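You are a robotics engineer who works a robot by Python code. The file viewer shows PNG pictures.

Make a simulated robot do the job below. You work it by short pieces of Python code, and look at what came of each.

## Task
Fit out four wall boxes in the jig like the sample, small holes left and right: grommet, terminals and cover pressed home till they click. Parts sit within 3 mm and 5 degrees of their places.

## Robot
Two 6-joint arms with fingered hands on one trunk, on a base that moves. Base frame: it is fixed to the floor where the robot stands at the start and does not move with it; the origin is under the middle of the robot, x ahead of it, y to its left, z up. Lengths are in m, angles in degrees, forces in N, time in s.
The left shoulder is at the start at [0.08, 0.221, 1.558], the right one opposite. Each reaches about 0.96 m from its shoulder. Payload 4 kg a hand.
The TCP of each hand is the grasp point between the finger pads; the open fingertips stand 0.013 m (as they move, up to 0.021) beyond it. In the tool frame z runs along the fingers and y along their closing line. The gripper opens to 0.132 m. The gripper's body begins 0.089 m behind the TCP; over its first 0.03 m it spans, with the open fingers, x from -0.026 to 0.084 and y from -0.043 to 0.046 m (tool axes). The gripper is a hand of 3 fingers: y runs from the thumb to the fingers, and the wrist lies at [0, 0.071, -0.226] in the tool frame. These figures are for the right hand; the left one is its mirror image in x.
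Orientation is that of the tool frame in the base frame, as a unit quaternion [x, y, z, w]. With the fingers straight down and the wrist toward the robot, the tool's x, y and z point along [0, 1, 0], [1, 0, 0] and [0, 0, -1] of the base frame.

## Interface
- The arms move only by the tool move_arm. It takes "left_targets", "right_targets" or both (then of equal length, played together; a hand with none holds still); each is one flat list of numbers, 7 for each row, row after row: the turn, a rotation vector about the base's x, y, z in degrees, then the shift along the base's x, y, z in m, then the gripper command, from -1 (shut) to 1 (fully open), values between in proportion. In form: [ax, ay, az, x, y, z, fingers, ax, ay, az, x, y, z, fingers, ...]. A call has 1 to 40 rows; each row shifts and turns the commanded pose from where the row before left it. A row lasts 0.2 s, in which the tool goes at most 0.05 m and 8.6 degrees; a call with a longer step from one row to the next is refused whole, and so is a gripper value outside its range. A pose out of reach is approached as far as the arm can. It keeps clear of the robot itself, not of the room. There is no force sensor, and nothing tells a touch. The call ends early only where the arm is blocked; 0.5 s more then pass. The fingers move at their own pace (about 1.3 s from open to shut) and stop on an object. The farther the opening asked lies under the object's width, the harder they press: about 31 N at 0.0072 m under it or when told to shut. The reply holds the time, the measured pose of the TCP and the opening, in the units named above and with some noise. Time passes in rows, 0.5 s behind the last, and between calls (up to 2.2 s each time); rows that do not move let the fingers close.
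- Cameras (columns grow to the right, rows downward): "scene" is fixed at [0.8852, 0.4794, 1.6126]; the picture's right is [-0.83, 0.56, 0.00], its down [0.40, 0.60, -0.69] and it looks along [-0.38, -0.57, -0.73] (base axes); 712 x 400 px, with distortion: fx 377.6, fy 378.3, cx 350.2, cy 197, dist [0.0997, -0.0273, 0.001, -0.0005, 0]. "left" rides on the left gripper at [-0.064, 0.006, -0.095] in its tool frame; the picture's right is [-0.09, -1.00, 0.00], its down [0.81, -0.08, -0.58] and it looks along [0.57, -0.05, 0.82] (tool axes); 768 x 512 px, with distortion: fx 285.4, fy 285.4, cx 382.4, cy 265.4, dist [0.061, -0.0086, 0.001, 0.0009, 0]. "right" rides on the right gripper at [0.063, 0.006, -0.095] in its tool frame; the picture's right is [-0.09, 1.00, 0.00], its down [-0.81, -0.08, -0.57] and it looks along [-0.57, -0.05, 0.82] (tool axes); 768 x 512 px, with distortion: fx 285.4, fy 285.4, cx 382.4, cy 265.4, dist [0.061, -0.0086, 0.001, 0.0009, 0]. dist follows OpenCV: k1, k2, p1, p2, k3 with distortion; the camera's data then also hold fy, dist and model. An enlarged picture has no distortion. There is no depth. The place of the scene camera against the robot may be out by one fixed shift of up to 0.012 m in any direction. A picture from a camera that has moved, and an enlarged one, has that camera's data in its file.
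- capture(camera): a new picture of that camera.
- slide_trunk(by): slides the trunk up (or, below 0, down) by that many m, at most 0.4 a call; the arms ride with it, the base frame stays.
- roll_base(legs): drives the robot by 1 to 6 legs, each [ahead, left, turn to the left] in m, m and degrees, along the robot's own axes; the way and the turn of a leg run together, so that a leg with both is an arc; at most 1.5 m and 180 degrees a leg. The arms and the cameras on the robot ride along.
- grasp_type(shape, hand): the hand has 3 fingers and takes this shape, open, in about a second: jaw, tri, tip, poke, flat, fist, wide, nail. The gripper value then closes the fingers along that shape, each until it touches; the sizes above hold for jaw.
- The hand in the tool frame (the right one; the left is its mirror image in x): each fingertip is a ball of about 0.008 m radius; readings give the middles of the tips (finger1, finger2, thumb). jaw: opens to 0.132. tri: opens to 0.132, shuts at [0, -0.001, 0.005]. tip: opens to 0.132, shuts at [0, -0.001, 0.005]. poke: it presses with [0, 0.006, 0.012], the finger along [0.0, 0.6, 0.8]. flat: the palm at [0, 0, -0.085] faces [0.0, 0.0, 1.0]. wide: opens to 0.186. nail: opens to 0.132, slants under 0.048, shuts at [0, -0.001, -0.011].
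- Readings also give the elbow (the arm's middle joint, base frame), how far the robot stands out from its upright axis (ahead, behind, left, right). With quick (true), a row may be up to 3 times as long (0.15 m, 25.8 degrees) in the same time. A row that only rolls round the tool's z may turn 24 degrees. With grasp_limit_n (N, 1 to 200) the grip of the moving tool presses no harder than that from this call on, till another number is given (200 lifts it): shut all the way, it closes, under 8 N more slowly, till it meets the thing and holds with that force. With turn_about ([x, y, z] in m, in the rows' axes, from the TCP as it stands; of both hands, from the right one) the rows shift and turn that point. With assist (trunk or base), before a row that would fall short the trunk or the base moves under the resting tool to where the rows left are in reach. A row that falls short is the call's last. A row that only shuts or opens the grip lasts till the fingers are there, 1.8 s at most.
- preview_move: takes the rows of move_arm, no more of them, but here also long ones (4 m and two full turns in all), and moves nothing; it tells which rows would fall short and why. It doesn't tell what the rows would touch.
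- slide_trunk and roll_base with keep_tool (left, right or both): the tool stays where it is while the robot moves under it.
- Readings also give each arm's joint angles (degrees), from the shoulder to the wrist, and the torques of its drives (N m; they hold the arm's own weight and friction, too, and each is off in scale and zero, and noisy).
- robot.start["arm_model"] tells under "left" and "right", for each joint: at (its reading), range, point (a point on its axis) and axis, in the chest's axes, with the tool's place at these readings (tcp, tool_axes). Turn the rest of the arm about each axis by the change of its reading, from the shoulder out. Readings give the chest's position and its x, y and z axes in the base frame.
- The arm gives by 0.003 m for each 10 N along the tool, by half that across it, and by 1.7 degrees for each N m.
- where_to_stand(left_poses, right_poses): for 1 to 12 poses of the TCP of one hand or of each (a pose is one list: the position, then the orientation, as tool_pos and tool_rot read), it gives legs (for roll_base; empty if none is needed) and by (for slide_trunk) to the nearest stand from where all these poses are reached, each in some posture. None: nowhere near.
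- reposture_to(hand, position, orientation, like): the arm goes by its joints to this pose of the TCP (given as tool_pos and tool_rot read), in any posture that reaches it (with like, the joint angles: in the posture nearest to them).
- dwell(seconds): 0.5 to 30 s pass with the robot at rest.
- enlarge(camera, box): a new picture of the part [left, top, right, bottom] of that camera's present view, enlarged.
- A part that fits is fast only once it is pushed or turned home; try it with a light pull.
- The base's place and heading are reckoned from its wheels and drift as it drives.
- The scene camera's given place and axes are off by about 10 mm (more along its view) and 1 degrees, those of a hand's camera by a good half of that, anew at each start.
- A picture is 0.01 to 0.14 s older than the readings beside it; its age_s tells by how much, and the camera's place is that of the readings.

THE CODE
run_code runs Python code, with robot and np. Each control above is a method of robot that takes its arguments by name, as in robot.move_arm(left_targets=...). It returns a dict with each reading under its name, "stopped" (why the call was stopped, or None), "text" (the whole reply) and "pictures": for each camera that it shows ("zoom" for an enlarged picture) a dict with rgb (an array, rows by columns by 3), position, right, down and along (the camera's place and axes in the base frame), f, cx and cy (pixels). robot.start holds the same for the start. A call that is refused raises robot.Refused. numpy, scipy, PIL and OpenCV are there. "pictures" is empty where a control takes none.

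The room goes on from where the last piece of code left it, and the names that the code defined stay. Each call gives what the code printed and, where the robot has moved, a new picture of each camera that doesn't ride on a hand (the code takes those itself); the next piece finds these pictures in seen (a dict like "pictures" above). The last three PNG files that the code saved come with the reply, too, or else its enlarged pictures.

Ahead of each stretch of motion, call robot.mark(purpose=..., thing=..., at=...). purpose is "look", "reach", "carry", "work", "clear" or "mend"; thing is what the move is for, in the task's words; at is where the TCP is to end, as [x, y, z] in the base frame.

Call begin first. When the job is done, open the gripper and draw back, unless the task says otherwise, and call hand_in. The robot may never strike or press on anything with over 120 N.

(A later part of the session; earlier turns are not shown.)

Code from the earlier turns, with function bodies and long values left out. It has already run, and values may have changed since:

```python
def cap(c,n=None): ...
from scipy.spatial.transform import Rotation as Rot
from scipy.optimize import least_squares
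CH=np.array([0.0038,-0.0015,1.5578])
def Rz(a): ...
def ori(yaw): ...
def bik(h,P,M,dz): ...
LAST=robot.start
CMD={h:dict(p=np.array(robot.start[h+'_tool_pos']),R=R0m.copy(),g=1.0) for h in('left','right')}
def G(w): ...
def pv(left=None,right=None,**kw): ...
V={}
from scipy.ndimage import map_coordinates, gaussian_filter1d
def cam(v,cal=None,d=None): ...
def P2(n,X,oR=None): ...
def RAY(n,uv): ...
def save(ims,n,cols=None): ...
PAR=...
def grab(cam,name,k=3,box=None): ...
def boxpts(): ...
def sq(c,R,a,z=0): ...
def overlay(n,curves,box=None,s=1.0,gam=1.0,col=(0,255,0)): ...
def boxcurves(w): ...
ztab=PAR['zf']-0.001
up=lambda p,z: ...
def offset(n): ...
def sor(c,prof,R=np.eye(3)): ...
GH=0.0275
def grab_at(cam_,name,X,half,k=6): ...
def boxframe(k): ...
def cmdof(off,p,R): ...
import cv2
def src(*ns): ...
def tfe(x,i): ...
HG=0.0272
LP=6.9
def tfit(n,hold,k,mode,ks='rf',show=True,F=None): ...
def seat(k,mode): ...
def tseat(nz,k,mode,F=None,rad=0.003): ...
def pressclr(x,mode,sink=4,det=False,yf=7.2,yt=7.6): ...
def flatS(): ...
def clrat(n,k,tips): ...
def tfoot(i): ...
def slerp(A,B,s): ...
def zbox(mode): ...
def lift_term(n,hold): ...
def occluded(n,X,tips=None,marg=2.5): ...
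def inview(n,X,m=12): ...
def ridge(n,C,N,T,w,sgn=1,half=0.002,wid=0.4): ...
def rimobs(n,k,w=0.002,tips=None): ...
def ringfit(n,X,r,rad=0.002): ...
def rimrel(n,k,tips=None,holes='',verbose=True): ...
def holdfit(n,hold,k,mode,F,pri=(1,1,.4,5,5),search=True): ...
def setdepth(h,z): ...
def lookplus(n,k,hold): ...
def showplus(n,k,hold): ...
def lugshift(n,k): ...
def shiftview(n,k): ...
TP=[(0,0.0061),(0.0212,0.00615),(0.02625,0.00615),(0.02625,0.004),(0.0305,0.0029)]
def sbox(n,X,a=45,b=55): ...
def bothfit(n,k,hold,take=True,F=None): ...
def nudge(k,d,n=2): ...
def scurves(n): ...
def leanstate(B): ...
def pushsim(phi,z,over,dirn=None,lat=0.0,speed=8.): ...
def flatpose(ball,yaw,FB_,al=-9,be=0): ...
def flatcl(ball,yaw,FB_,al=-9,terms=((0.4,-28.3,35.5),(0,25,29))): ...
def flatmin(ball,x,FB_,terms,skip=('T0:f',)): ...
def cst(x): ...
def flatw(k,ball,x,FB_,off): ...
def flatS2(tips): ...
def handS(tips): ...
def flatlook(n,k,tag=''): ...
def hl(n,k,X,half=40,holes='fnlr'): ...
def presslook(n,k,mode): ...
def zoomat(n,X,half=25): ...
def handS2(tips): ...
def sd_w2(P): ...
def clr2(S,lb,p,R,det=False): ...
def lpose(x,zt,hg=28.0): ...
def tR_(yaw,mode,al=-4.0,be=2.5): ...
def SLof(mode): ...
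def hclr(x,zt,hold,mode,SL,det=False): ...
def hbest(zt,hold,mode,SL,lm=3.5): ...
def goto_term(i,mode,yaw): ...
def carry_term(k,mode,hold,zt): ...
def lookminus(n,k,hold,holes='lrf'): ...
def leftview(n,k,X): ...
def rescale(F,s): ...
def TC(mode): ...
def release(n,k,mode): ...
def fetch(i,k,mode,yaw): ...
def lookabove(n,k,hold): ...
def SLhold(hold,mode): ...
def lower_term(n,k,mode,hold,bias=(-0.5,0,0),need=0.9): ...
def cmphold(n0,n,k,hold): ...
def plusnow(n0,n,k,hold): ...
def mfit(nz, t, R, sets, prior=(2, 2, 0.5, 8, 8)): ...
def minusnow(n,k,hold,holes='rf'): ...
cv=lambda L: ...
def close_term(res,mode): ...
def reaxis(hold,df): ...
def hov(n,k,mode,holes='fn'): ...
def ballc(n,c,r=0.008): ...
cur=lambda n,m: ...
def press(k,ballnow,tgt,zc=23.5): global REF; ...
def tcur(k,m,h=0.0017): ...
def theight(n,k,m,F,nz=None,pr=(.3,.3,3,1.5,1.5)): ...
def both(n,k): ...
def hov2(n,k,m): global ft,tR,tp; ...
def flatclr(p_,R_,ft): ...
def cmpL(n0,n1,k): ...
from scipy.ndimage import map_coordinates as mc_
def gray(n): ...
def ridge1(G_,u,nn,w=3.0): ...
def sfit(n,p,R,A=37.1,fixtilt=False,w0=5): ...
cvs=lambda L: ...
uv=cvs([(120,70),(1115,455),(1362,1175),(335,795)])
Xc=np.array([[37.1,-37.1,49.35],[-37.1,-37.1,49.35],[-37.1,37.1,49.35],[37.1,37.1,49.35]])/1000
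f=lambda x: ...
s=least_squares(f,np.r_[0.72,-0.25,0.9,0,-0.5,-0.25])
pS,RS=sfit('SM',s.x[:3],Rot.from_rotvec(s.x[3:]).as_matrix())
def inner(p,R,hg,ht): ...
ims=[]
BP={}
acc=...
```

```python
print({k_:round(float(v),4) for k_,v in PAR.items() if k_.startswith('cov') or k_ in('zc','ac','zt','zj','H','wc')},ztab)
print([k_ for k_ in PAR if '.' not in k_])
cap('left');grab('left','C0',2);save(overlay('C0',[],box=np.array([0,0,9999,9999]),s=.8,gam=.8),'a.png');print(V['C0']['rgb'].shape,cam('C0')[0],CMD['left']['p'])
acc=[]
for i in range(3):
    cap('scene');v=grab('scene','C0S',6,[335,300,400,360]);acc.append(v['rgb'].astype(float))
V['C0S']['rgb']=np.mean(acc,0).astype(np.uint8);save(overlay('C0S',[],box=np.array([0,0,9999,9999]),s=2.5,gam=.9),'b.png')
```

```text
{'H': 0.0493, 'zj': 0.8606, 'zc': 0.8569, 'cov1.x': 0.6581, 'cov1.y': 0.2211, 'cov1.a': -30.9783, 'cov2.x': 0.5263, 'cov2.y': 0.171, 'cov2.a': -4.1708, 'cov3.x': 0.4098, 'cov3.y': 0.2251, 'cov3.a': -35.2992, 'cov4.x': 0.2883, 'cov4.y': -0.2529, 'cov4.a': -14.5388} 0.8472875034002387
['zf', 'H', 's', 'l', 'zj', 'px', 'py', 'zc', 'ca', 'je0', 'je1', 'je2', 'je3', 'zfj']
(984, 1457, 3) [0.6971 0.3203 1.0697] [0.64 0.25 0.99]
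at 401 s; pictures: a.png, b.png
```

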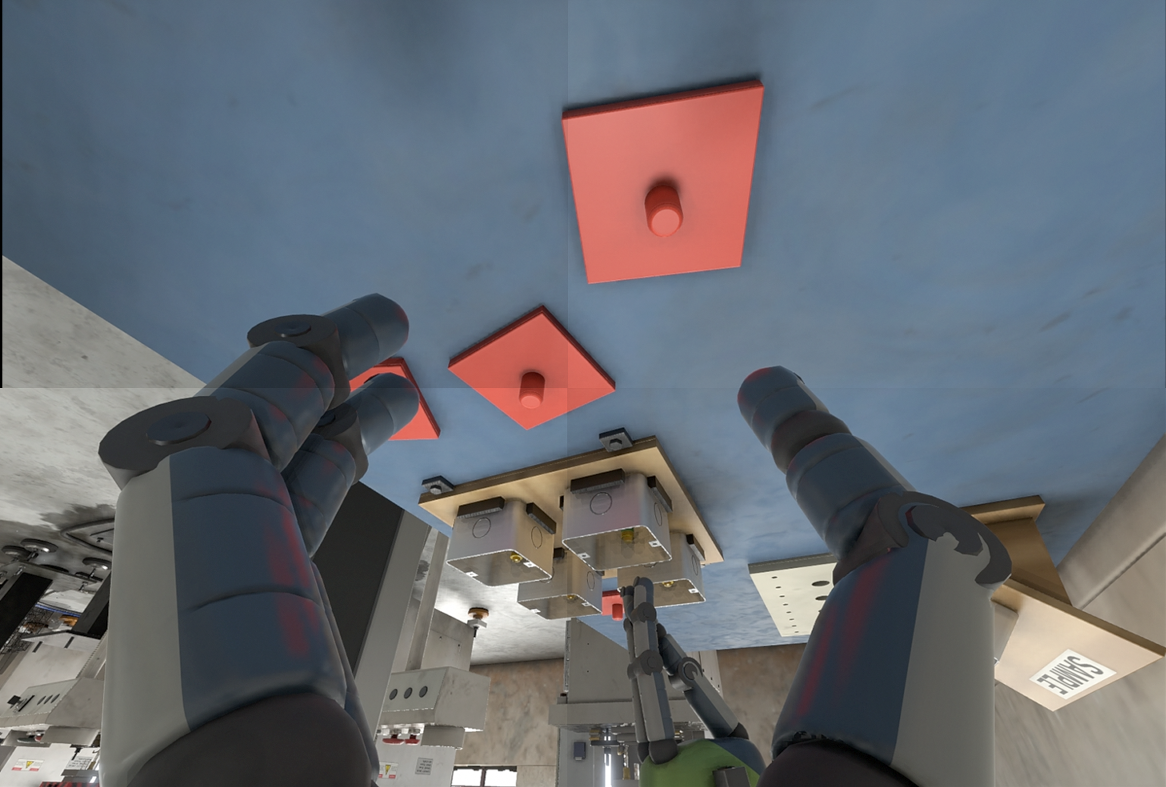

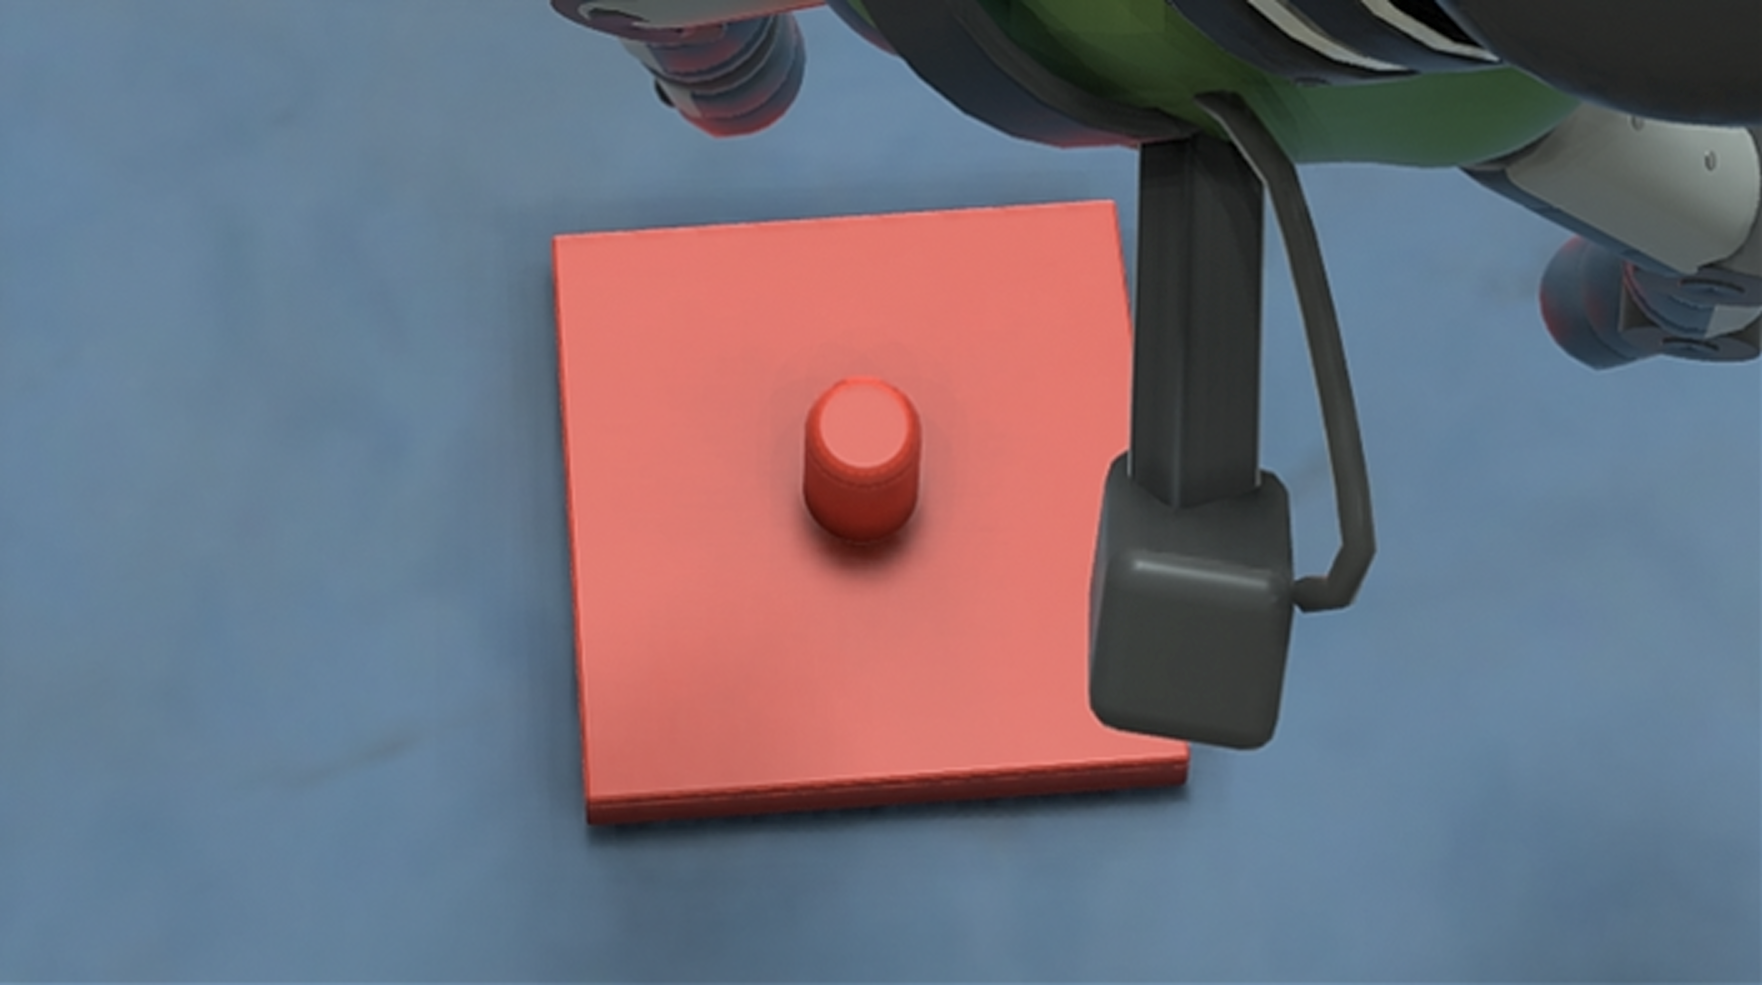

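```python
print(PAR['ca'],PAR['zc'],ztab);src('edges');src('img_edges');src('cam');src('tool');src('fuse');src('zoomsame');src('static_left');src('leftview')
cap('left');grab('left','C1',6,[385,75,525,215]);print(V['C1']['rgb'].shape)
def covcurves(p,R,a=0.0405,hs=0.008,rk=0.008,hk=0.020,rt=0.006):
    q=sq(p,R,a);q2=sq(p,R,a,-hs);return [q+q[:1],q2+q2[:1]]+sor(p,[(0,rk),(hk-0.002,rk),(hk,rt)],R)
pc=np.array([PAR['cov1.x'],PAR['cov1.y'],PAR['zc']]);Rc_=Rz(PAR['cov1.a'])
save(overlay('C1',covcurves(pc,Rc_),box=np.array([0,0,9999,9999]),s=1.1,gam=.8),'a.png')
```

```text
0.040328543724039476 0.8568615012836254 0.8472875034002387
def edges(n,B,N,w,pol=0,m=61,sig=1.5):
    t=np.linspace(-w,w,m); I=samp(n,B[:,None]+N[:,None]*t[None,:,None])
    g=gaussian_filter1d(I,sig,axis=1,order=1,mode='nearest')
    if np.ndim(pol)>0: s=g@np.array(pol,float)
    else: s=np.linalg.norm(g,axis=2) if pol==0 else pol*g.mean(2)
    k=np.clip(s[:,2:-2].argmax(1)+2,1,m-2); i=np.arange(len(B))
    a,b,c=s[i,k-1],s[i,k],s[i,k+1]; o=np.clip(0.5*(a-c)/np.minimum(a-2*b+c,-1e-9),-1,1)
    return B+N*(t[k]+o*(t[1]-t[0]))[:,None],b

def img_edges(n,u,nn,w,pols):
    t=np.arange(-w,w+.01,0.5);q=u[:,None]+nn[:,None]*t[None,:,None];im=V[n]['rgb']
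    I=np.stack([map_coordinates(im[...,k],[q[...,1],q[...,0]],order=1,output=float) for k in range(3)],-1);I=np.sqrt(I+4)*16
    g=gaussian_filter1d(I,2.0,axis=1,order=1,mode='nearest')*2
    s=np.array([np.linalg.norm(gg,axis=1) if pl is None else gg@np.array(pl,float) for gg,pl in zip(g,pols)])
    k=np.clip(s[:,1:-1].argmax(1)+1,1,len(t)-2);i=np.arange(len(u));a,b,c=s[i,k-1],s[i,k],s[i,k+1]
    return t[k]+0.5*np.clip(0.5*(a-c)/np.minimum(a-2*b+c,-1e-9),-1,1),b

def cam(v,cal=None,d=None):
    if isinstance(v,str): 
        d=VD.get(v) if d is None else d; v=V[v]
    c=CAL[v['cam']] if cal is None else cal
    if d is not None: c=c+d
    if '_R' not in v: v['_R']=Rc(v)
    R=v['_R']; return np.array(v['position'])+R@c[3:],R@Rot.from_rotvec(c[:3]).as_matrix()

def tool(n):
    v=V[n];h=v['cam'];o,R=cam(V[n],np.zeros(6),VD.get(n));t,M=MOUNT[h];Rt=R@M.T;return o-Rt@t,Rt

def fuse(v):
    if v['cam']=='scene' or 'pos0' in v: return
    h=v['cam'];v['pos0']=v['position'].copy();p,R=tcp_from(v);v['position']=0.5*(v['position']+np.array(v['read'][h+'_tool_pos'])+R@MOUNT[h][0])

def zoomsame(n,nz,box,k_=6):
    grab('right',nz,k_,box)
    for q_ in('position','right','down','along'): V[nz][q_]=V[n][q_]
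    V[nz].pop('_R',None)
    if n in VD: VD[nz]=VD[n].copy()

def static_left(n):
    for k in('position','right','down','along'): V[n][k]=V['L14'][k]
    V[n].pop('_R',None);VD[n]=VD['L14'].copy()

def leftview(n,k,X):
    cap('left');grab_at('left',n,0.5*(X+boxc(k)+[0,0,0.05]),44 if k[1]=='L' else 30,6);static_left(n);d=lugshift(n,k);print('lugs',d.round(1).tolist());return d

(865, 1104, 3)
at 401 s; pictures: a.png
```

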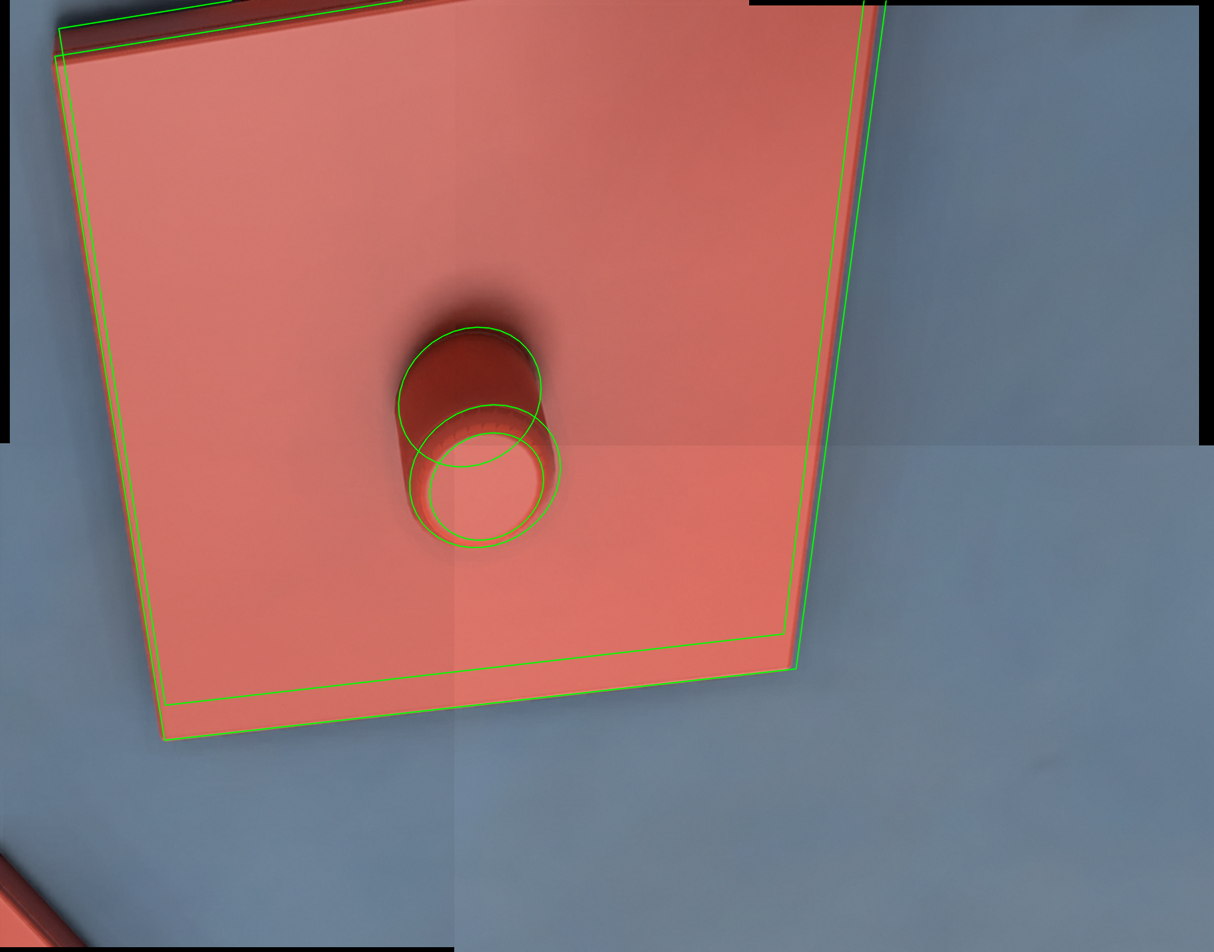

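```python
print(robot.start['arm_model']['left']['range'],robot.start['arm_model']['right']['range'],CH,LAST['chest position'])
dz=LAST['chest position'][2]-CH[2]
COV={c:(np.array([PAR[c+'.x'],PAR[c+'.y'],PAR['zc']]),PAR[c+'.a']) for c in('cov1','cov2','cov3','cov4')}
def reach(h,P,yaws):
    out=[]
    for y in yaws:
        q,e=bik(h,P,ori(y),dz)
        if e<2e-3: out.append((y,int(round(q[3])),int(round(q[4])),int(round(q[5])),int(round(q[6]))))
    return out
for h,tg in(('left',['cov1','cov2','cov3','FL','FR','NL']),('right',['cov2','cov4','FR','NR'])):
    for t in tg:
        P=COV[t][0]+[0,0,0.014] if t in COV else BP[t][0]+[0,0,0.052+0.014-0.015]
        print(h,t,reach(h,P,range(90,281,15)))
```

```text
[[-107.0, 107.0], [-66.0, 124.0], [0.0, 0.0], [2.0, 147.0], [-164.0, 164.0], [-115.0, 115.0], [-172.0, 172.0]] [[-107.0, 107.0], [-66.0, 124.0], [0.0, 0.0], [2.0, 147.0], [-164.0, 164.0], [-115.0, 115.0], [-172.0, 172.0]] [ 0.0038 -0.0015  1.5578] [0.0045, 0.0018, 1.5571]
left cov1 [(120, 27, 46, -56, 90), (135, 38, 41, -49, 107), (150, 44, 33, -41, 127), (165, 47, 19, -35, 151), (195, 47, -19, -35, -151), (210, 44, -33, -41, -127), (225, 38, -41, -49, -107), (240, 27, -46, -56, -90)]
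left cov2 [(90, 66, 40, -83, 81), (105, 71, 41, -74, 93), (120, 74, 39, -65, 106), (135, 77, 33, -56, 122), (150, 79, 24, -48, 141), (165, 80, 10, -43, 165), (180, 81, -7, -42, -169), (195, 80, -22, -47, -145), (210, 78, -32, -54, -125), (225, 75, -38, -63, -109), (240, 71, -41, -73, -95), (255, 67, -40, -82, -83), (270, 62, -38, -90, -71)]
left cov3 [(90, 87, 39, -92, 75), (105, 90, 40, -83, 86), (120, 93, 40, -73, 98), (135, 95, 37, -62, 112), (150, 96, 30, -52, 129), (165, 98, 18, -44, 151), (195, 98, -17, -44, -154), (210, 97, -29, -51, -131), (225, 95, -37, -61, -114), (240, 93, -40, -72, -100), (255, 90, -40, -82, -88), (270, 88, -39, -91, -76)]
left FL [(90, 81, 39, -76, 103), (105, 84, 35, -67, 117), (120, 86, 28, -58, 134), (135, 88, 17, -52, 154), (165, 88, -12, -50, -160), (180, 87, -25, -56, -140), (195, 85, -33, -64, -122), (210, 82, -38, -73, -108), (225, 78, -40, -82, -95), (240, 74, -40, -91, -82), (255, 70, -37, -99, -70), (270, 66, -33, -107, -58)]
left FR [(90, 75, 35, -65, 116), (105, 78, 28, -57, 133), (120, 80, 17, -51, 152), (150, 80, -12, -49, -162), (165, 79, -24, -54, -140), (180, 76, -33, -62, -123), (195, 73, -38, -70, -108), (210, 68, -40, -79, -94), (225, 63, -40, -88, -82), (240, 58, -37, -95, -69), (255, 53, -33, -102, -57), (270, 47, -27, -107, -44)]
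left NL [(90, 100, 38, -76, 106), (105, 103, 34, -66, 120), (120, 104, 26, -56, 137), (135, 105, 13, -50, 159), (165, 105, -18, -52, -151), (180, 104, -29, -59, -131), (195, 102, -36, -69, -115), (210, 100, -39, -79, -102), (225, 97, -40, -89, -90), (240, 94, -39, -99, -78), (255, 92, -36, -107, -67), (270, 89, -32, -114, -55)]
right cov2 [(180, 30, -42, -44, -108), (195, 37, -32, -37, -130), (210, 41, -16, -32, -157), (225, 41, 6, -30, 172), (240, 39, 25, -34, 143), (255, 34, 38, -40, 119), (270, 23, 46, -46, 98)]
right cov4 [(90, 103, -39, -88, -75), (105, 104, -41, -78, -85), (120, 106, -41, -67, -97), (135, 107, -38, -55, -112), (150, 108, -29, -43, -133), (165, 108, -11, -35, -164), (180, 108, 14, -36, 158), (195, 108, 31, -45, 129), (210, 107, 39, -57, 109), (225, 106, 41, -69, 95), (240, 104, 41, -80, 84), (255, 102, 39, -90, 73), (270, 101, 36, -98, 63)]
right FR [(90, 83, -36, -105, -68), (105, 86, -39, -97, -80), (120, 89, -40, -87, -91), (135, 92, -39, -78, -103), (150, 95, -35, -68, -117), (165, 97, -28, -59, -133), (180, 98, -17, -52, -153), (210, 98, 13, -51, 159), (225, 97, 25, -57, 138), (240, 95, 34, -66, 121), (255, 93, 38, -75, 107), (270, 90, 40, -85, 94)]
right NR [(90, 97, -32, -114, -57), (105, 99, -36, -106, -68), (120, 101, -39, -97, -79), (135, 104, -40, -88, -90), (150, 106, -39, -77, -102), (165, 108, -35, -67, -115), (180, 109, -28, -56, -132), (195, 110, -16, -49, -155), (225, 110, 17, -49, 152), (240, 109, 29, -57, 131), (255, 107, 36, -68, 114), (270, 106, 39, -78, 101)]
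at 401 s; pictures: none, as the robot has not moved
```

```python
b0=cap('left');ims=[]
for nm,X in(('a',COV['cov1'][0]+Rz(COV['cov1'][1])@[0.0405,0.0405,-0.004]),('b',COV['cov1'][0]+Rz(COV['cov1'][1])@[-0.0405,0.0405,-0.004]),('c',COV['cov2'][0]+Rz(COV['cov2'][1])@[0.0405,0.0405,-0.004])):
    grab_at('left','Cc'+nm,X,16,6);u=P2('Cc'+nm,X).astype(int);ims.append(overlay('Cc'+nm,[],box=np.array([u[0]-45,u[1]-45,u[0]+45,u[1]+45]),s=6,gam=.7))
ims.append(overlay('SM',[],box=np.array([135,125,225,215]),s=6,gam=.9))
save(ims,'a.png',2)
```

```text
at 401 s; pictures: a.png
```

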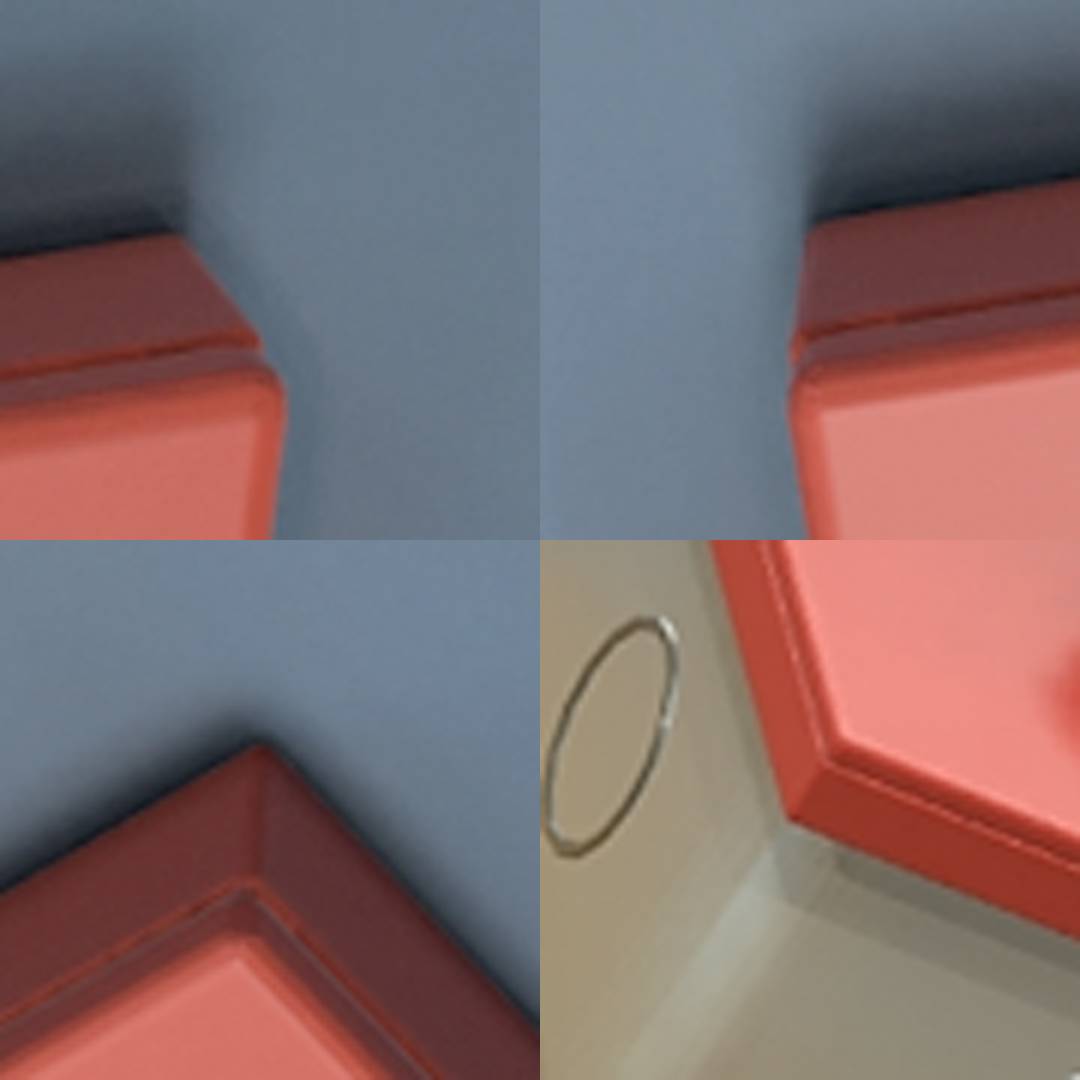

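```python
CD=dict(a=40.5,hs=9.0,hk=20.,rt=6.0,rho=0.9)
def cov_samples(n,p,R,D=None,m=24,knob=True,rng=36):
    D=D or CD;o=R.T@(cam(n)[0]-p)*1000;X=[];T=[];N=[];ids=[]
    for i,(ax,sg) in enumerate(((0,1),(1,1),(0,-1),(1,-1))):
        r_,z_=o[ax]*sg,o[2]
        if r_>D['a']+0.02*z_: q=(D['a']-0.05,-D['hs']+0.05)
        elif r_>D['a']-0.02*z_: continue
        else:
            c=np.array([D['a']-D['rho'],-D['rho']]);v=c-[r_,z_];v/=np.linalg.norm(v);q=c+D['rho']*np.array([-v[1],v[0]])
        for t in np.linspace(-rng,rng,m):
            x=[0,0,q[1]];x[ax]=sg*q[0];x[1-ax]=t;d=[0,0,0];d[1-ax]=1;e=[0,0,0];e[ax]=sg;X.append(x);T.append(d);N.append(e);ids.append(i)
    if knob:
        for a in np.radians(np.arange(0,360,20)): X.append([D['rt']*np.cos(a),D['rt']*np.sin(a),D['hk']]);T.append([-np.sin(a),np.cos(a),0]);N.append([np.cos(a),np.sin(a),0]);ids.append(4)
    return np.array(X)/1000,np.array(T,float),np.array(N,float),np.array(ids)
def prof(n,u,nn,w,al=2):
    t=np.arange(-w,w+.01,0.25);tt=np.c_[-nn[:,1],nn[:,0]];im=V[n]['rgb'];I=0
    for j in range(-al,al+1):
        q=u[:,None]+nn[:,None]*t[None,:,None]+j*tt[:,None];I=I+np.stack([map_coordinates(im[...,c],[q[...,1],q[...,0]],order=1,output=float) for c in range(3)],-1)
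    return t,I/(2*al+1)
def red_edge(n,u,nn,w,ids):
    t,I=prof(n,u,nn,w+3);red=(I[...,0]-np.maximum(I[...,1],I[...,2]))/(I[...,0]+25);d=np.zeros(len(u));ok=np.zeros(len(u),bool)
    g=-gaussian_filter1d(red,4,axis=1,order=1,mode='nearest');gl=-gaussian_filter1d(I[...,1],3,axis=1,order=1,mode='nearest');ins=abs(t)<=w
    for i in range(len(u)):
        if ids[i]==4:
            j=np.argmax(np.where(ins,gl[i],-9));d[i]=t[j];ok[i]=gl[i,j]>0.6 and red[i,j]>0.25 and abs(t[j])<w;continue
        j=np.argmax(np.where(ins,g[i],-9));a,b=max(j-10,0),min(j+10,len(t)-1)
        if red[i,a]<0.26 or red[i,a]-red[i,b]<0.13 or abs(t[j])>=w: continue
        dc=I[i,a]-I[i,b];s=(I[i,a:b+1]-I[i,b])@dc/(dc@dc);gs=-gaussian_filter1d(s,1.5,order=1,mode='nearest');jj=np.clip(np.argmax(gs),1,len(gs)-2);y0,y1,y2=gs[jj-1:jj+2]
        d[i]=t[a+jj]+0.25*np.clip(0.5*(y0-y2)/min(y0-2*y1+y2,-1e-9),-1,1);ok[i]=True
    return d,ok
def cov_obs(n,p,R,wmm,D=None,knob=True):
    X,T,N,ids=cov_samples(n,p,R,D,knob=knob);W=p+X@R.T;u=P2(n,W);t=P2(n,W+1e-4*T@R.T)-u;t/=np.linalg.norm(t,axis=1)[:,None];nn=np.c_[t[:,1],-t[:,0]];nn*=np.sign((nn*(P2(n,W+1e-4*N@R.T)-u)).sum(1))[:,None]
    sc=V[n]['f']/np.linalg.norm(cam(n)[0]-p)/1000;H_,W_=V[n]['rgb'].shape[:2];d,ok=red_edge(n,u,nn,max(wmm*sc,2),ids);ok&=(u[:,0]>8)&(u[:,1]>8)&(u[:,0]<W_-8)&(u[:,1]<H_-8)
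    return dict(n=n,ok=ok,E=u+nn*d[:,None],nn=nn,ids=ids,sc=sc,p=p,R=R,knob=knob)
def cov_res(o,p,R,D=None):
    X=cov_samples(o['n'],o['p'],o['R'],D,knob=o['knob'])[0];return ((P2(o['n'],p+X@R.T)-o['E'])*o['nn']).sum(1)
def move6(p,R,x): return p+np.array(x[:3])/1000,Rot.from_rotvec(np.radians(x[3:6])).as_matrix()@R
def covfit(views,p,R,ws=(4,1.5,0.6),prior=(9,9,9,5,5,5),dims=(),knob=True,verbose=True):
    D=dict(CD);tot=np.zeros(6)
    for w in ws:
        O=[cov_obs(n,p,R,w,D,knob) for n in views]
        def f(x):
            D2=dict(D);D2.update({k_:D[k_]+x[6+i] for i,k_ in enumerate(dims)});r=np.concatenate([cov_res(o,*move6(p,R,x),D2)[o['ok']] for o in O]);s=0.4*(3 if w>2 else 1)
            return np.r_[np.sign(r)*np.sqrt(np.log1p(r*r/s/s))*s/0.6,(tot+x[:6])/np.array(prior),x[6:]/3]
        x=least_squares(f,np.zeros(6+len(dims))).x;p,R=move6(p,R,x);tot+=x[:6];D.update({k_:D[k_]+x[6+i] for i,k_ in enumerate(dims)})
    if verbose:
        for o in O:
            r=cov_res(o,p,R,D)/o['sc'];print('  ',o['n'],[(int(i),int((o['ok']&(o['ids']==i)).sum()),round(float(np.median(r[o['ok']&(o['ids']==i)])),2)) for i in range(5) if (o['ok']&(o['ids']==i)).any()])
        print('cover',p.round(4),Rot.from_matrix(R).as_euler('ZYX',degrees=True).round(2),{k_:round(D[k_],2) for k_ in dims})
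    return p,R
def covcurves(p,R):
    q=sq(p,R,CD['a']/1000-0.0003,-0.0003);q2=sq(p,R,CD['a']/1000,-CD['hs']/1000);return [q+q[:1],q2+q2[:1]]+sor(p,[(0,0.008),(CD['hk']/1000,CD['rt']/1000)],R)
cap('left');grab('left','C1',6,[375,45,515,205])
p,R=covfit(['C1'],COV['cov1'][0],Rz(COV['cov1'][1]),prior=(9,9,9,.15,.15,5),dims=('hs','hk','rt'))
p,R=covfit(['C0S'],COV['cov1'][0],Rz(COV['cov1'][1]),prior=(9,9,9,.15,.15,5),dims=('hs','hk','rt'))
p,R=covfit(['C1','C0S'],COV['cov1'][0],Rz(COV['cov1'][1]),prior=(9,9,9,.15,.15,5),dims=('a','hs','hk','rt'))
```

```text
C1 [(0, 24, -0.0), (1, 24, 0.0), (2, 24, 0.0), (3, 24, -0.0), (4, 18, 0.0)]
cover [0.6576 0.2212 0.8573] [-30.98   0.06  -0.03] {'hs': np.float64(8.58), 'hk': np.float64(19.22), 'rt': np.float64(5.9)}
   C0S [(1, 24, -0.0), (2, 8, 0.05), (3, 24, 0.01), (4, 18, 0.0)]
cover [0.6566 0.2193 0.8525] [-30.94  -0.01  -0.  ] {'hs': np.float64(9.97), 'hk': np.float64(18.73), 'rt': np.float64(5.97)}
   C1 [(0, 24, -0.0), (1, 24, -0.0), (2, 24, -0.0), (3, 24, -0.0), (4, 18, 0.0)]
   C0S [(2, 7, 0.74), (3, 24, 0.01), (4, 15, 0.24)]
cover [0.658  0.2221 0.8594] [-30.98   0.07  -0.02] {'a': np.float64(40.1), 'hs': np.float64(8.53), 'hk': np.float64(18.99), 'rt': np.float64(5.84)}
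at 401 s; pictures: 2160_zoom.png, 2161_zoom.png, 2162_zoom.png
```

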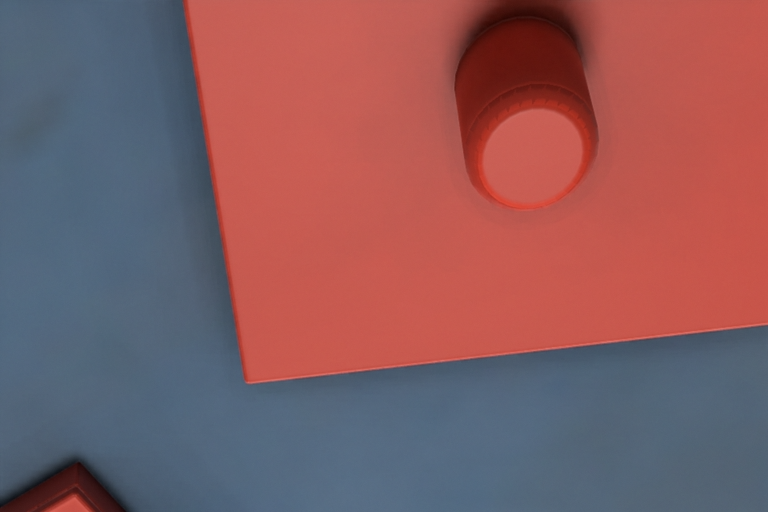

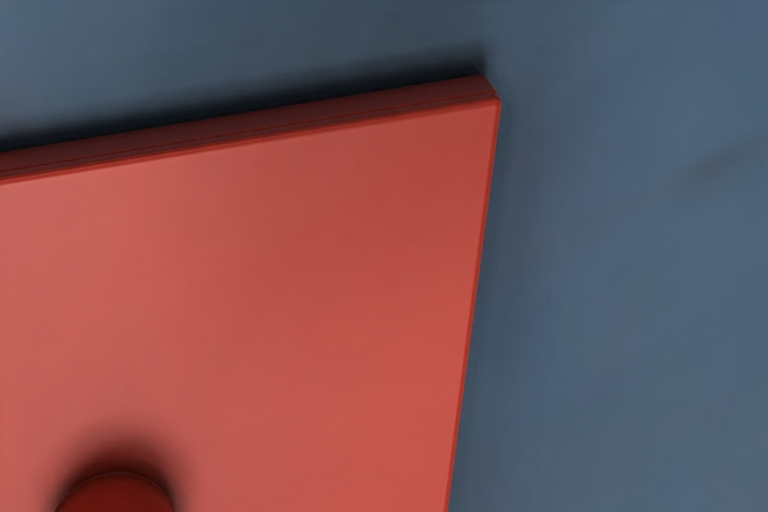

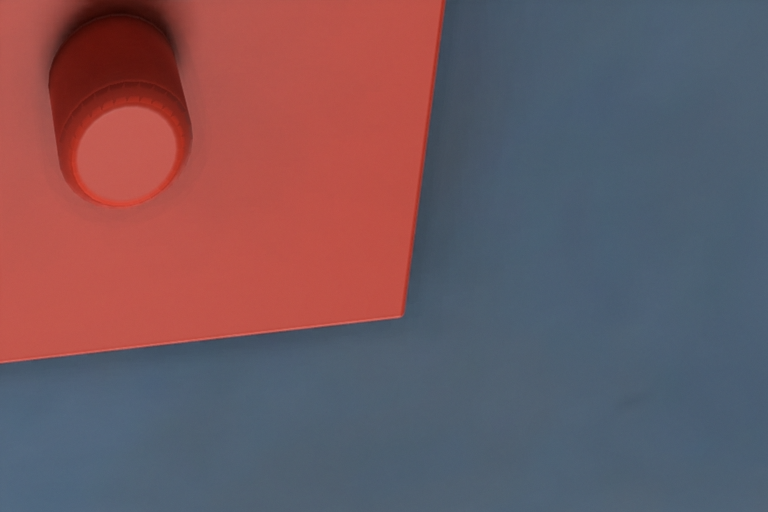

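```python
CD.update(a=40.25,hs=8.55,hk=19.1,rt=5.85)
# knock-out rings: their place from the open sample box, then the closed box's shift
def ringpts(p,R,ax,sg,z,r):
    a=np.radians(np.arange(0,360,10));X=np.zeros((len(a),3));X[:,ax]=sg*0.0377;X[:,1-ax]=r*np.cos(a);X[:,2]=z+r*np.sin(a);return p+X@R.T
cvm=lambda L:(np.array(L,float)+.5)/2-.5
def ringc(n,u,p,R,ax,sg):
    o=cam(n)[0];d=RAY(n,np.array(u));d=np.atleast_2d(d)[0];ol,dl=R.T@(o-p),R.T@d;t=(sg*0.0377-ol[ax])/dl[ax];return (ol+t*dl)*1000
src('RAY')
ims=[overlay('SM',[ringpts(pS,RS,1,1,0.024,0.0098),ringpts(pS,RS,0,1,0.024,0.0098)]+boxcurves((pS,RS))[5:],box=np.array([150,240,400,490]),s=3.6,gam=.9)]
pS2=pS+RS@[0,-0.10,0]
ims.append(overlay('SM',[ringpts(pS2,RS,1,1,0.024,0.0098),ringpts(pS2,RS,0,1,0.024,0.0098)]+boxcurves((pS2,RS))[5:]+covcurves(pS2+RS@[0,0,0.052],RS),box=np.array([100,40,350,290]),s=3.6,gam=.9))
save(ims,'a.png')
```

```text
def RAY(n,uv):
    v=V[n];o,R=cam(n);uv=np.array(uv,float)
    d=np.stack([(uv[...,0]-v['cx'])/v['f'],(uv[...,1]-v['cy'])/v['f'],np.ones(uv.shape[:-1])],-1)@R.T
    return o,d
at 401 s; pictures: a.png
```

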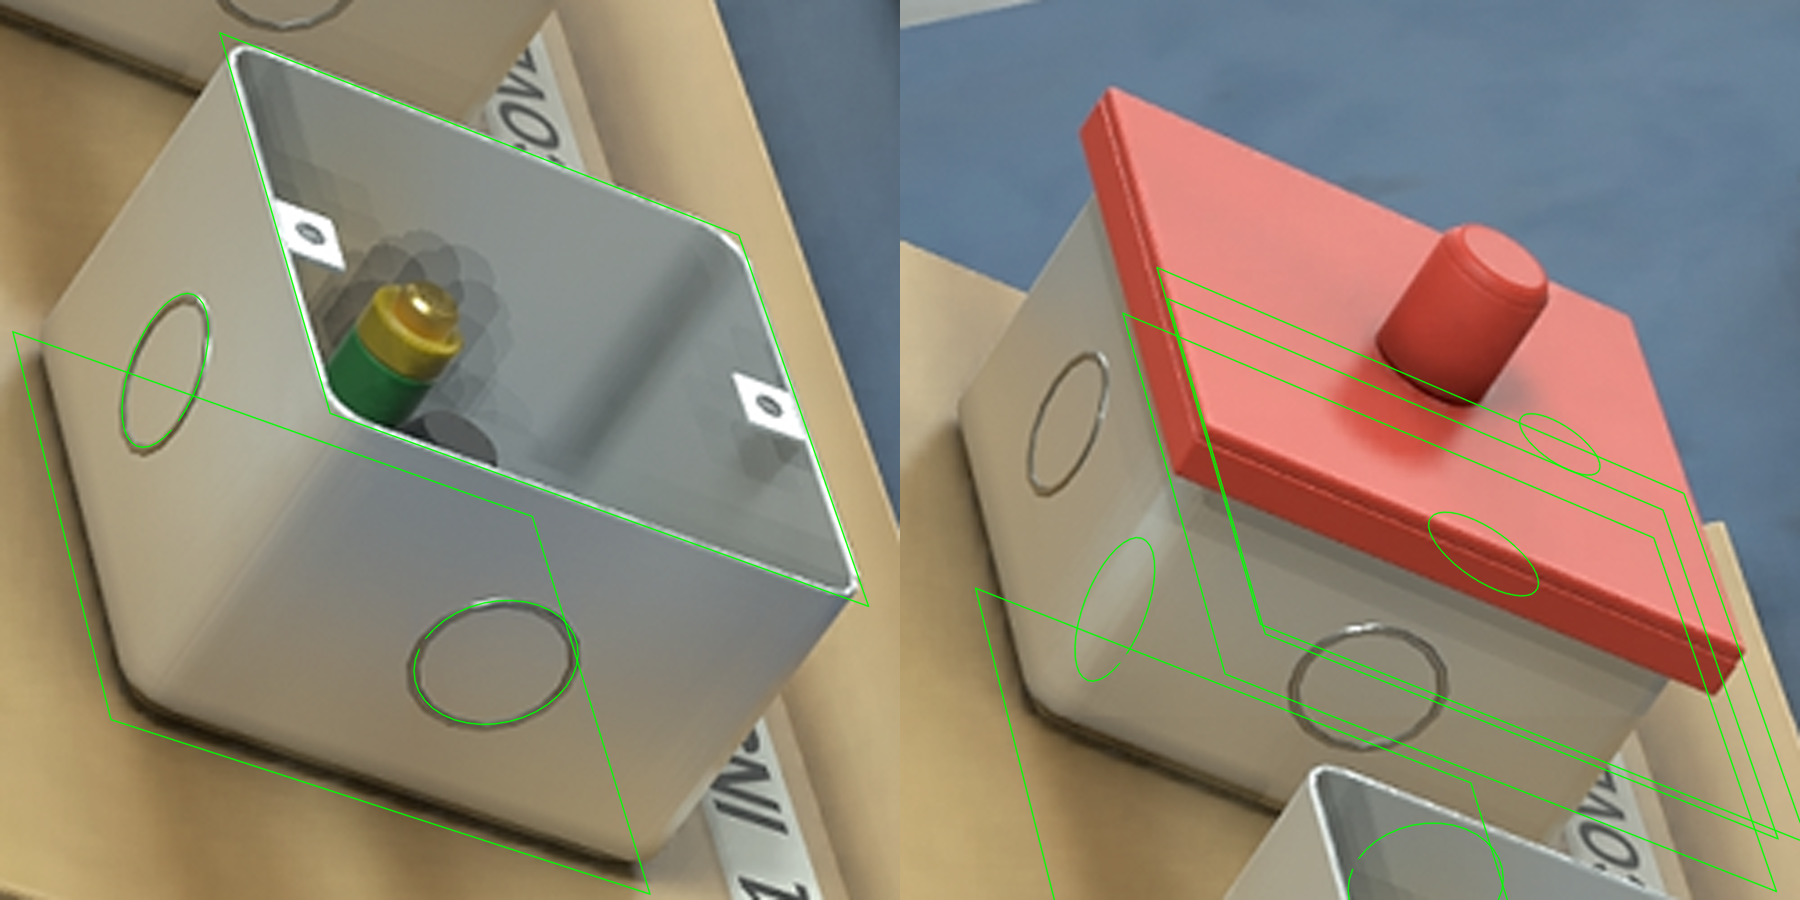

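```python
RG_=dict(z=0.024,r=0.010,o=0.0377)
def ringX(ax,sg,z=None,r=None):
    z=z or RG_['z'];r=r or RG_['r'];a=np.radians(np.arange(0,360,10));X=np.zeros((len(a),3));X[:,ax]=sg*RG_['o'];X[:,1-ax]=r*np.cos(a);X[:,2]=z+r*np.sin(a)
    T=np.zeros((len(a),3));T[:,1-ax]=-np.sin(a);T[:,2]=np.cos(a);return X,T
def ring_obs(n,p,R,ax,sg,wmm):
    X,T=ringX(ax,sg);W=p+X@R.T;u=P2(n,W);t=P2(n,W+1e-4*T@R.T)-u;t/=np.linalg.norm(t,axis=1)[:,None];nn=np.c_[t[:,1],-t[:,0]]
    sc=V[n]['f']/np.linalg.norm(cam(n)[0]-p)/1000;tt,I=prof(n,u,nn,max(wmm*sc,3.5),1);I=I.mean(2);bg=I[:,:3].mean(1)[:,None]+(I[:,-3:].mean(1)-I[:,:3].mean(1))[:,None]*np.linspace(0,1,len(tt))
    dv=np.abs(I-bg);mx=dv.max(1);wv=np.clip(dv-0.3*mx[:,None],0,None);d=(wv*tt).sum(1)/wv.sum(1);return u+nn*d[:,None],nn,mx>8
def ringfit2(n,p,R,sides,free,ws=(3,1.8,1.5)):
    # free: function x -> (p,R,z,r)
    x=np.zeros(free[1])
    for w in ws:
        pp,RR,z,r=free[0](x);old=dict(RG_);RG_.update(z=z,r=r);O=[ring_obs(n,pp,RR,ax,sg,w) for ax,sg in sides];RG_.update(old)
        def f(x):
            pp,RR,z,r=free[0](x);return np.concatenate([((P2(n,pp+ringX(ax,sg,z,r)[0]@RR.T)-E)*nn).sum(1)[ok] for (ax,sg),(E,nn,ok) in zip(sides,O)])
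        s=least_squares(f,x,loss='cauchy',f_scale=0.3);x=s.x
    print('ring fit',x.round(2),'n',len(s.fun),'med',np.median(abs(s.fun)).round(2));return x
SD=[(1,1),(0,1)]
x=ringfit2('SM',pS,RS,SD,(lambda x:(pS,RS,0.024+x[0]/1000,0.010+x[1]/1000),2));RG_.update(z=0.024+x[0]/1000,r=0.010+x[1]/1000);print(RG_)
x0=ringfit2('SM',pS,RS,SD,(lambda x:(pS+RS@[0,x[0]/1000,x[1]/1000],RS,RG_['z'],RG_['r']),2))
# rough shift from the picked ring middle
uu=(np.array([1368-900,687])+.5)/3.6-.5+[100,40]
sh=least_squares(lambda y:P2('SM',pS+RS@[0,y[0]+RG_['o'],RG_['z']])-uu,[-0.14]);print(sh.x,sh.fun)
x=ringfit2('SM',pS,RS,SD,(lambda x:(pS+RS@[0,sh.x[0]+x[0]/1000,x[1]/1000],RS,RG_['z'],RG_['r']),2))
pS2=pS+RS@[0,sh.x[0]+(x[0]-x0[0])/1000,(x[1]-x0[1])/1000]
D=dict(CD);pc_=pS2+RS@[0,0,0.052]
for w in(4,1.5,0.8):
    o=cov_obs('SM',pc_,RS,w,D)
    def f(y):
        D2=dict(D,a=D['a']+y[1],hs=D['hs']+y[2],hk=D['hk']+y[3]);return cov_res(o,pc_+RS@[0,0,y[0]/1000],RS,D2)[o['ok']]
    s=least_squares(f,np.zeros(4),loss='cauchy',f_scale=0.4);y=s.x;pc_=pc_+RS@[0,0,y[0]/1000];D.update(a=D['a']+y[1],hs=D['hs']+y[2],hk=D['hk']+y[3])
r=cov_res(o,pc_,RS,D)/o['sc'];print('top above floor',(RS.T@(pc_-pS2)*1000).round(2),D,[(i,int((o['ok']&(o['ids']==i)).sum()),np.median(r[o['ok']&(o['ids']==i)]).round(2)) for i in range(5)])
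save(overlay('SM',[pS2+ringX(*s_)[0]@RS.T for s_ in SD]+covcurves(pc_,RS),box=np.array([100,40,350,290]),s=4.5,gam=.9),'a.png')
```

```text
ring fit [-0.49 -0.4 ] n 72 med 0.32
{'z': np.float64(0.02351275313837032), 'r': np.float64(0.009600555808181786), 'o': 0.0377}
ring fit [0.4  0.19] n 72 med 0.32
[-0.1435] [-1.1934  0.3598]
ring fit [1.58 0.92] n 72 med 0.44
top above floor [ 0.    0.   52.36] {'a': np.float64(40.1751272583327), 'hs': np.float64(8.79732904301027), 'hk': np.float64(19.140796579351274), 'rt': 5.85, 'rho': 0.9} [(0, 24, np.float64(0.14)), (1, 24, np.float64(-0.05)), (2, 24, np.float64(-0.12)), (3, 20, np.float64(0.13)), (4, 18, np.float64(0.0))]
at 401 s; pictures: a.png
```

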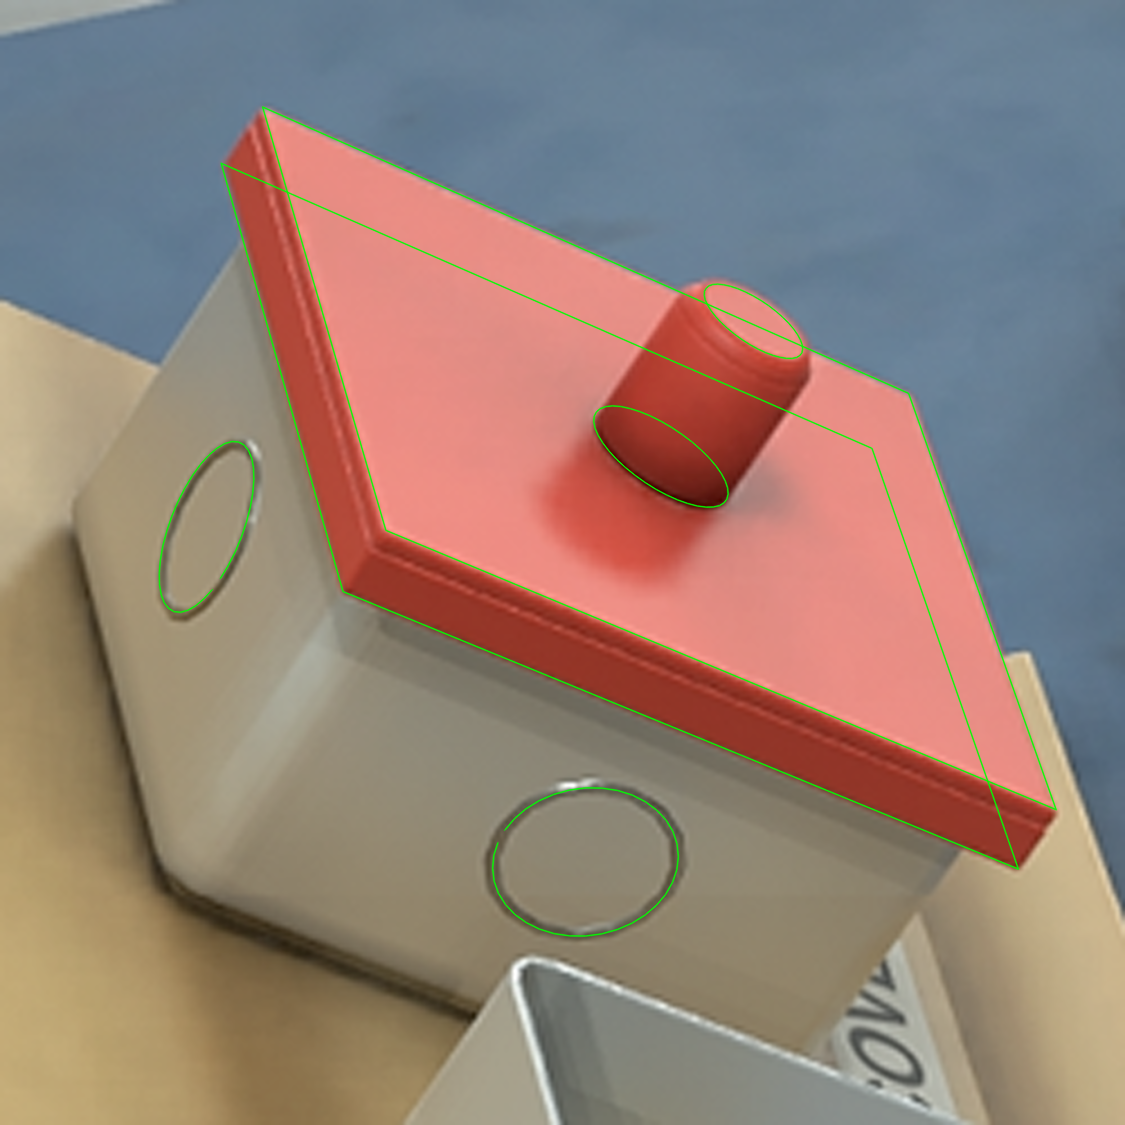

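```python
CD.update(a=40.2,hs=8.6);ZC=0.8586;HOME=52.4
pC,RC=covfit(['C1'],up(COV['cov1'][0],ZC),Rz(COV['cov1'][1]),prior=(9,9,9,.15,.15,5))
offL=offset('C1');print((offL[0]*1000).round(1),Rot.from_matrix(offL[1]).as_rotvec(degrees=True).round(2))
for n in('L4','L8','L10','L12','L13','L14'):
    try: print(n,V[n]['cmd']['left']['p'].round(3),(offset(n)[0]*1000).round(1),Rot.from_matrix(offset(n)[1]).as_rotvec(degrees=True).round(2))
    except Exception as e: print(n,e)
KT=np.array([0,0.0022,0.0141])   # cover top middle in the tool frame when gripped
def covgrasp(p,yaw): R=ori(yaw);return p-R@KT,R
pg,Rg=cmdof(offL,*covgrasp(pC,122));cl=CMD['left'];cr=CMD['right']
WL=[(pg+[0,0,0.05],Rg,G(0.045)),(pg+[0,0,0.014],None,G(0.036),0.02)]
pw=np.array([PAR['cov4.x'],PAR['cov4.y']-0.004,0.975])
WR=[(up(cr['p']+0.2*(pw-cr['p']),0.975),slerp(cr['R'],ori(143),0.2),G(0.1)),(pw,ori(143),G(0.09))]
pv(WL,WR)
```

```text
C1 [(0, 24, -0.01), (1, 24, 0.0), (2, 24, -0.01), (3, 24, 0.0), (4, 18, -0.02)]
cover [0.6579 0.2219 0.8589] [-30.98   0.06  -0.03] {}
[-1.9  2.9 -0.3] [0.04 0.06 0.15]
L4 [0.476 0.012 0.914] [-1.2  1.   0.5] [-0.04 -0.1   0.36]
L8 [ 0.446 -0.108  0.923] [-0.5  2.4 -0.3] [-0.11 -0.05  0.14]
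L10 [0.86  0.085 0.945] [-2.3  2.  -1.6] [-0.01  0.1   0.03]
L12 [0.361 0.041 0.922] [-1.1  2.3 -0.7] [ 0.03 -0.1   0.26]
L13 [0.362 0.039 0.899] [-1.7  1.6 -0. ] [ 0.03 -0.34  0.11]
L14 [0.64 0.25 0.99] [-2.   1.4 -1.6] [0.1  0.05 0.11]
10 rows every row is in reach
left fingertips at the last pose, as now bent (base frame): [[0.641, 0.27, 0.883], [0.62, 0.258, 0.883], [0.687, 0.173, 0.884]]
right fingertips at the last pose, as now bent (base frame): [[0.262, -0.248, 0.959], [0.279, -0.231, 0.959], [0.269, -0.238, 0.975]]
at 401 s; pictures: scene
```

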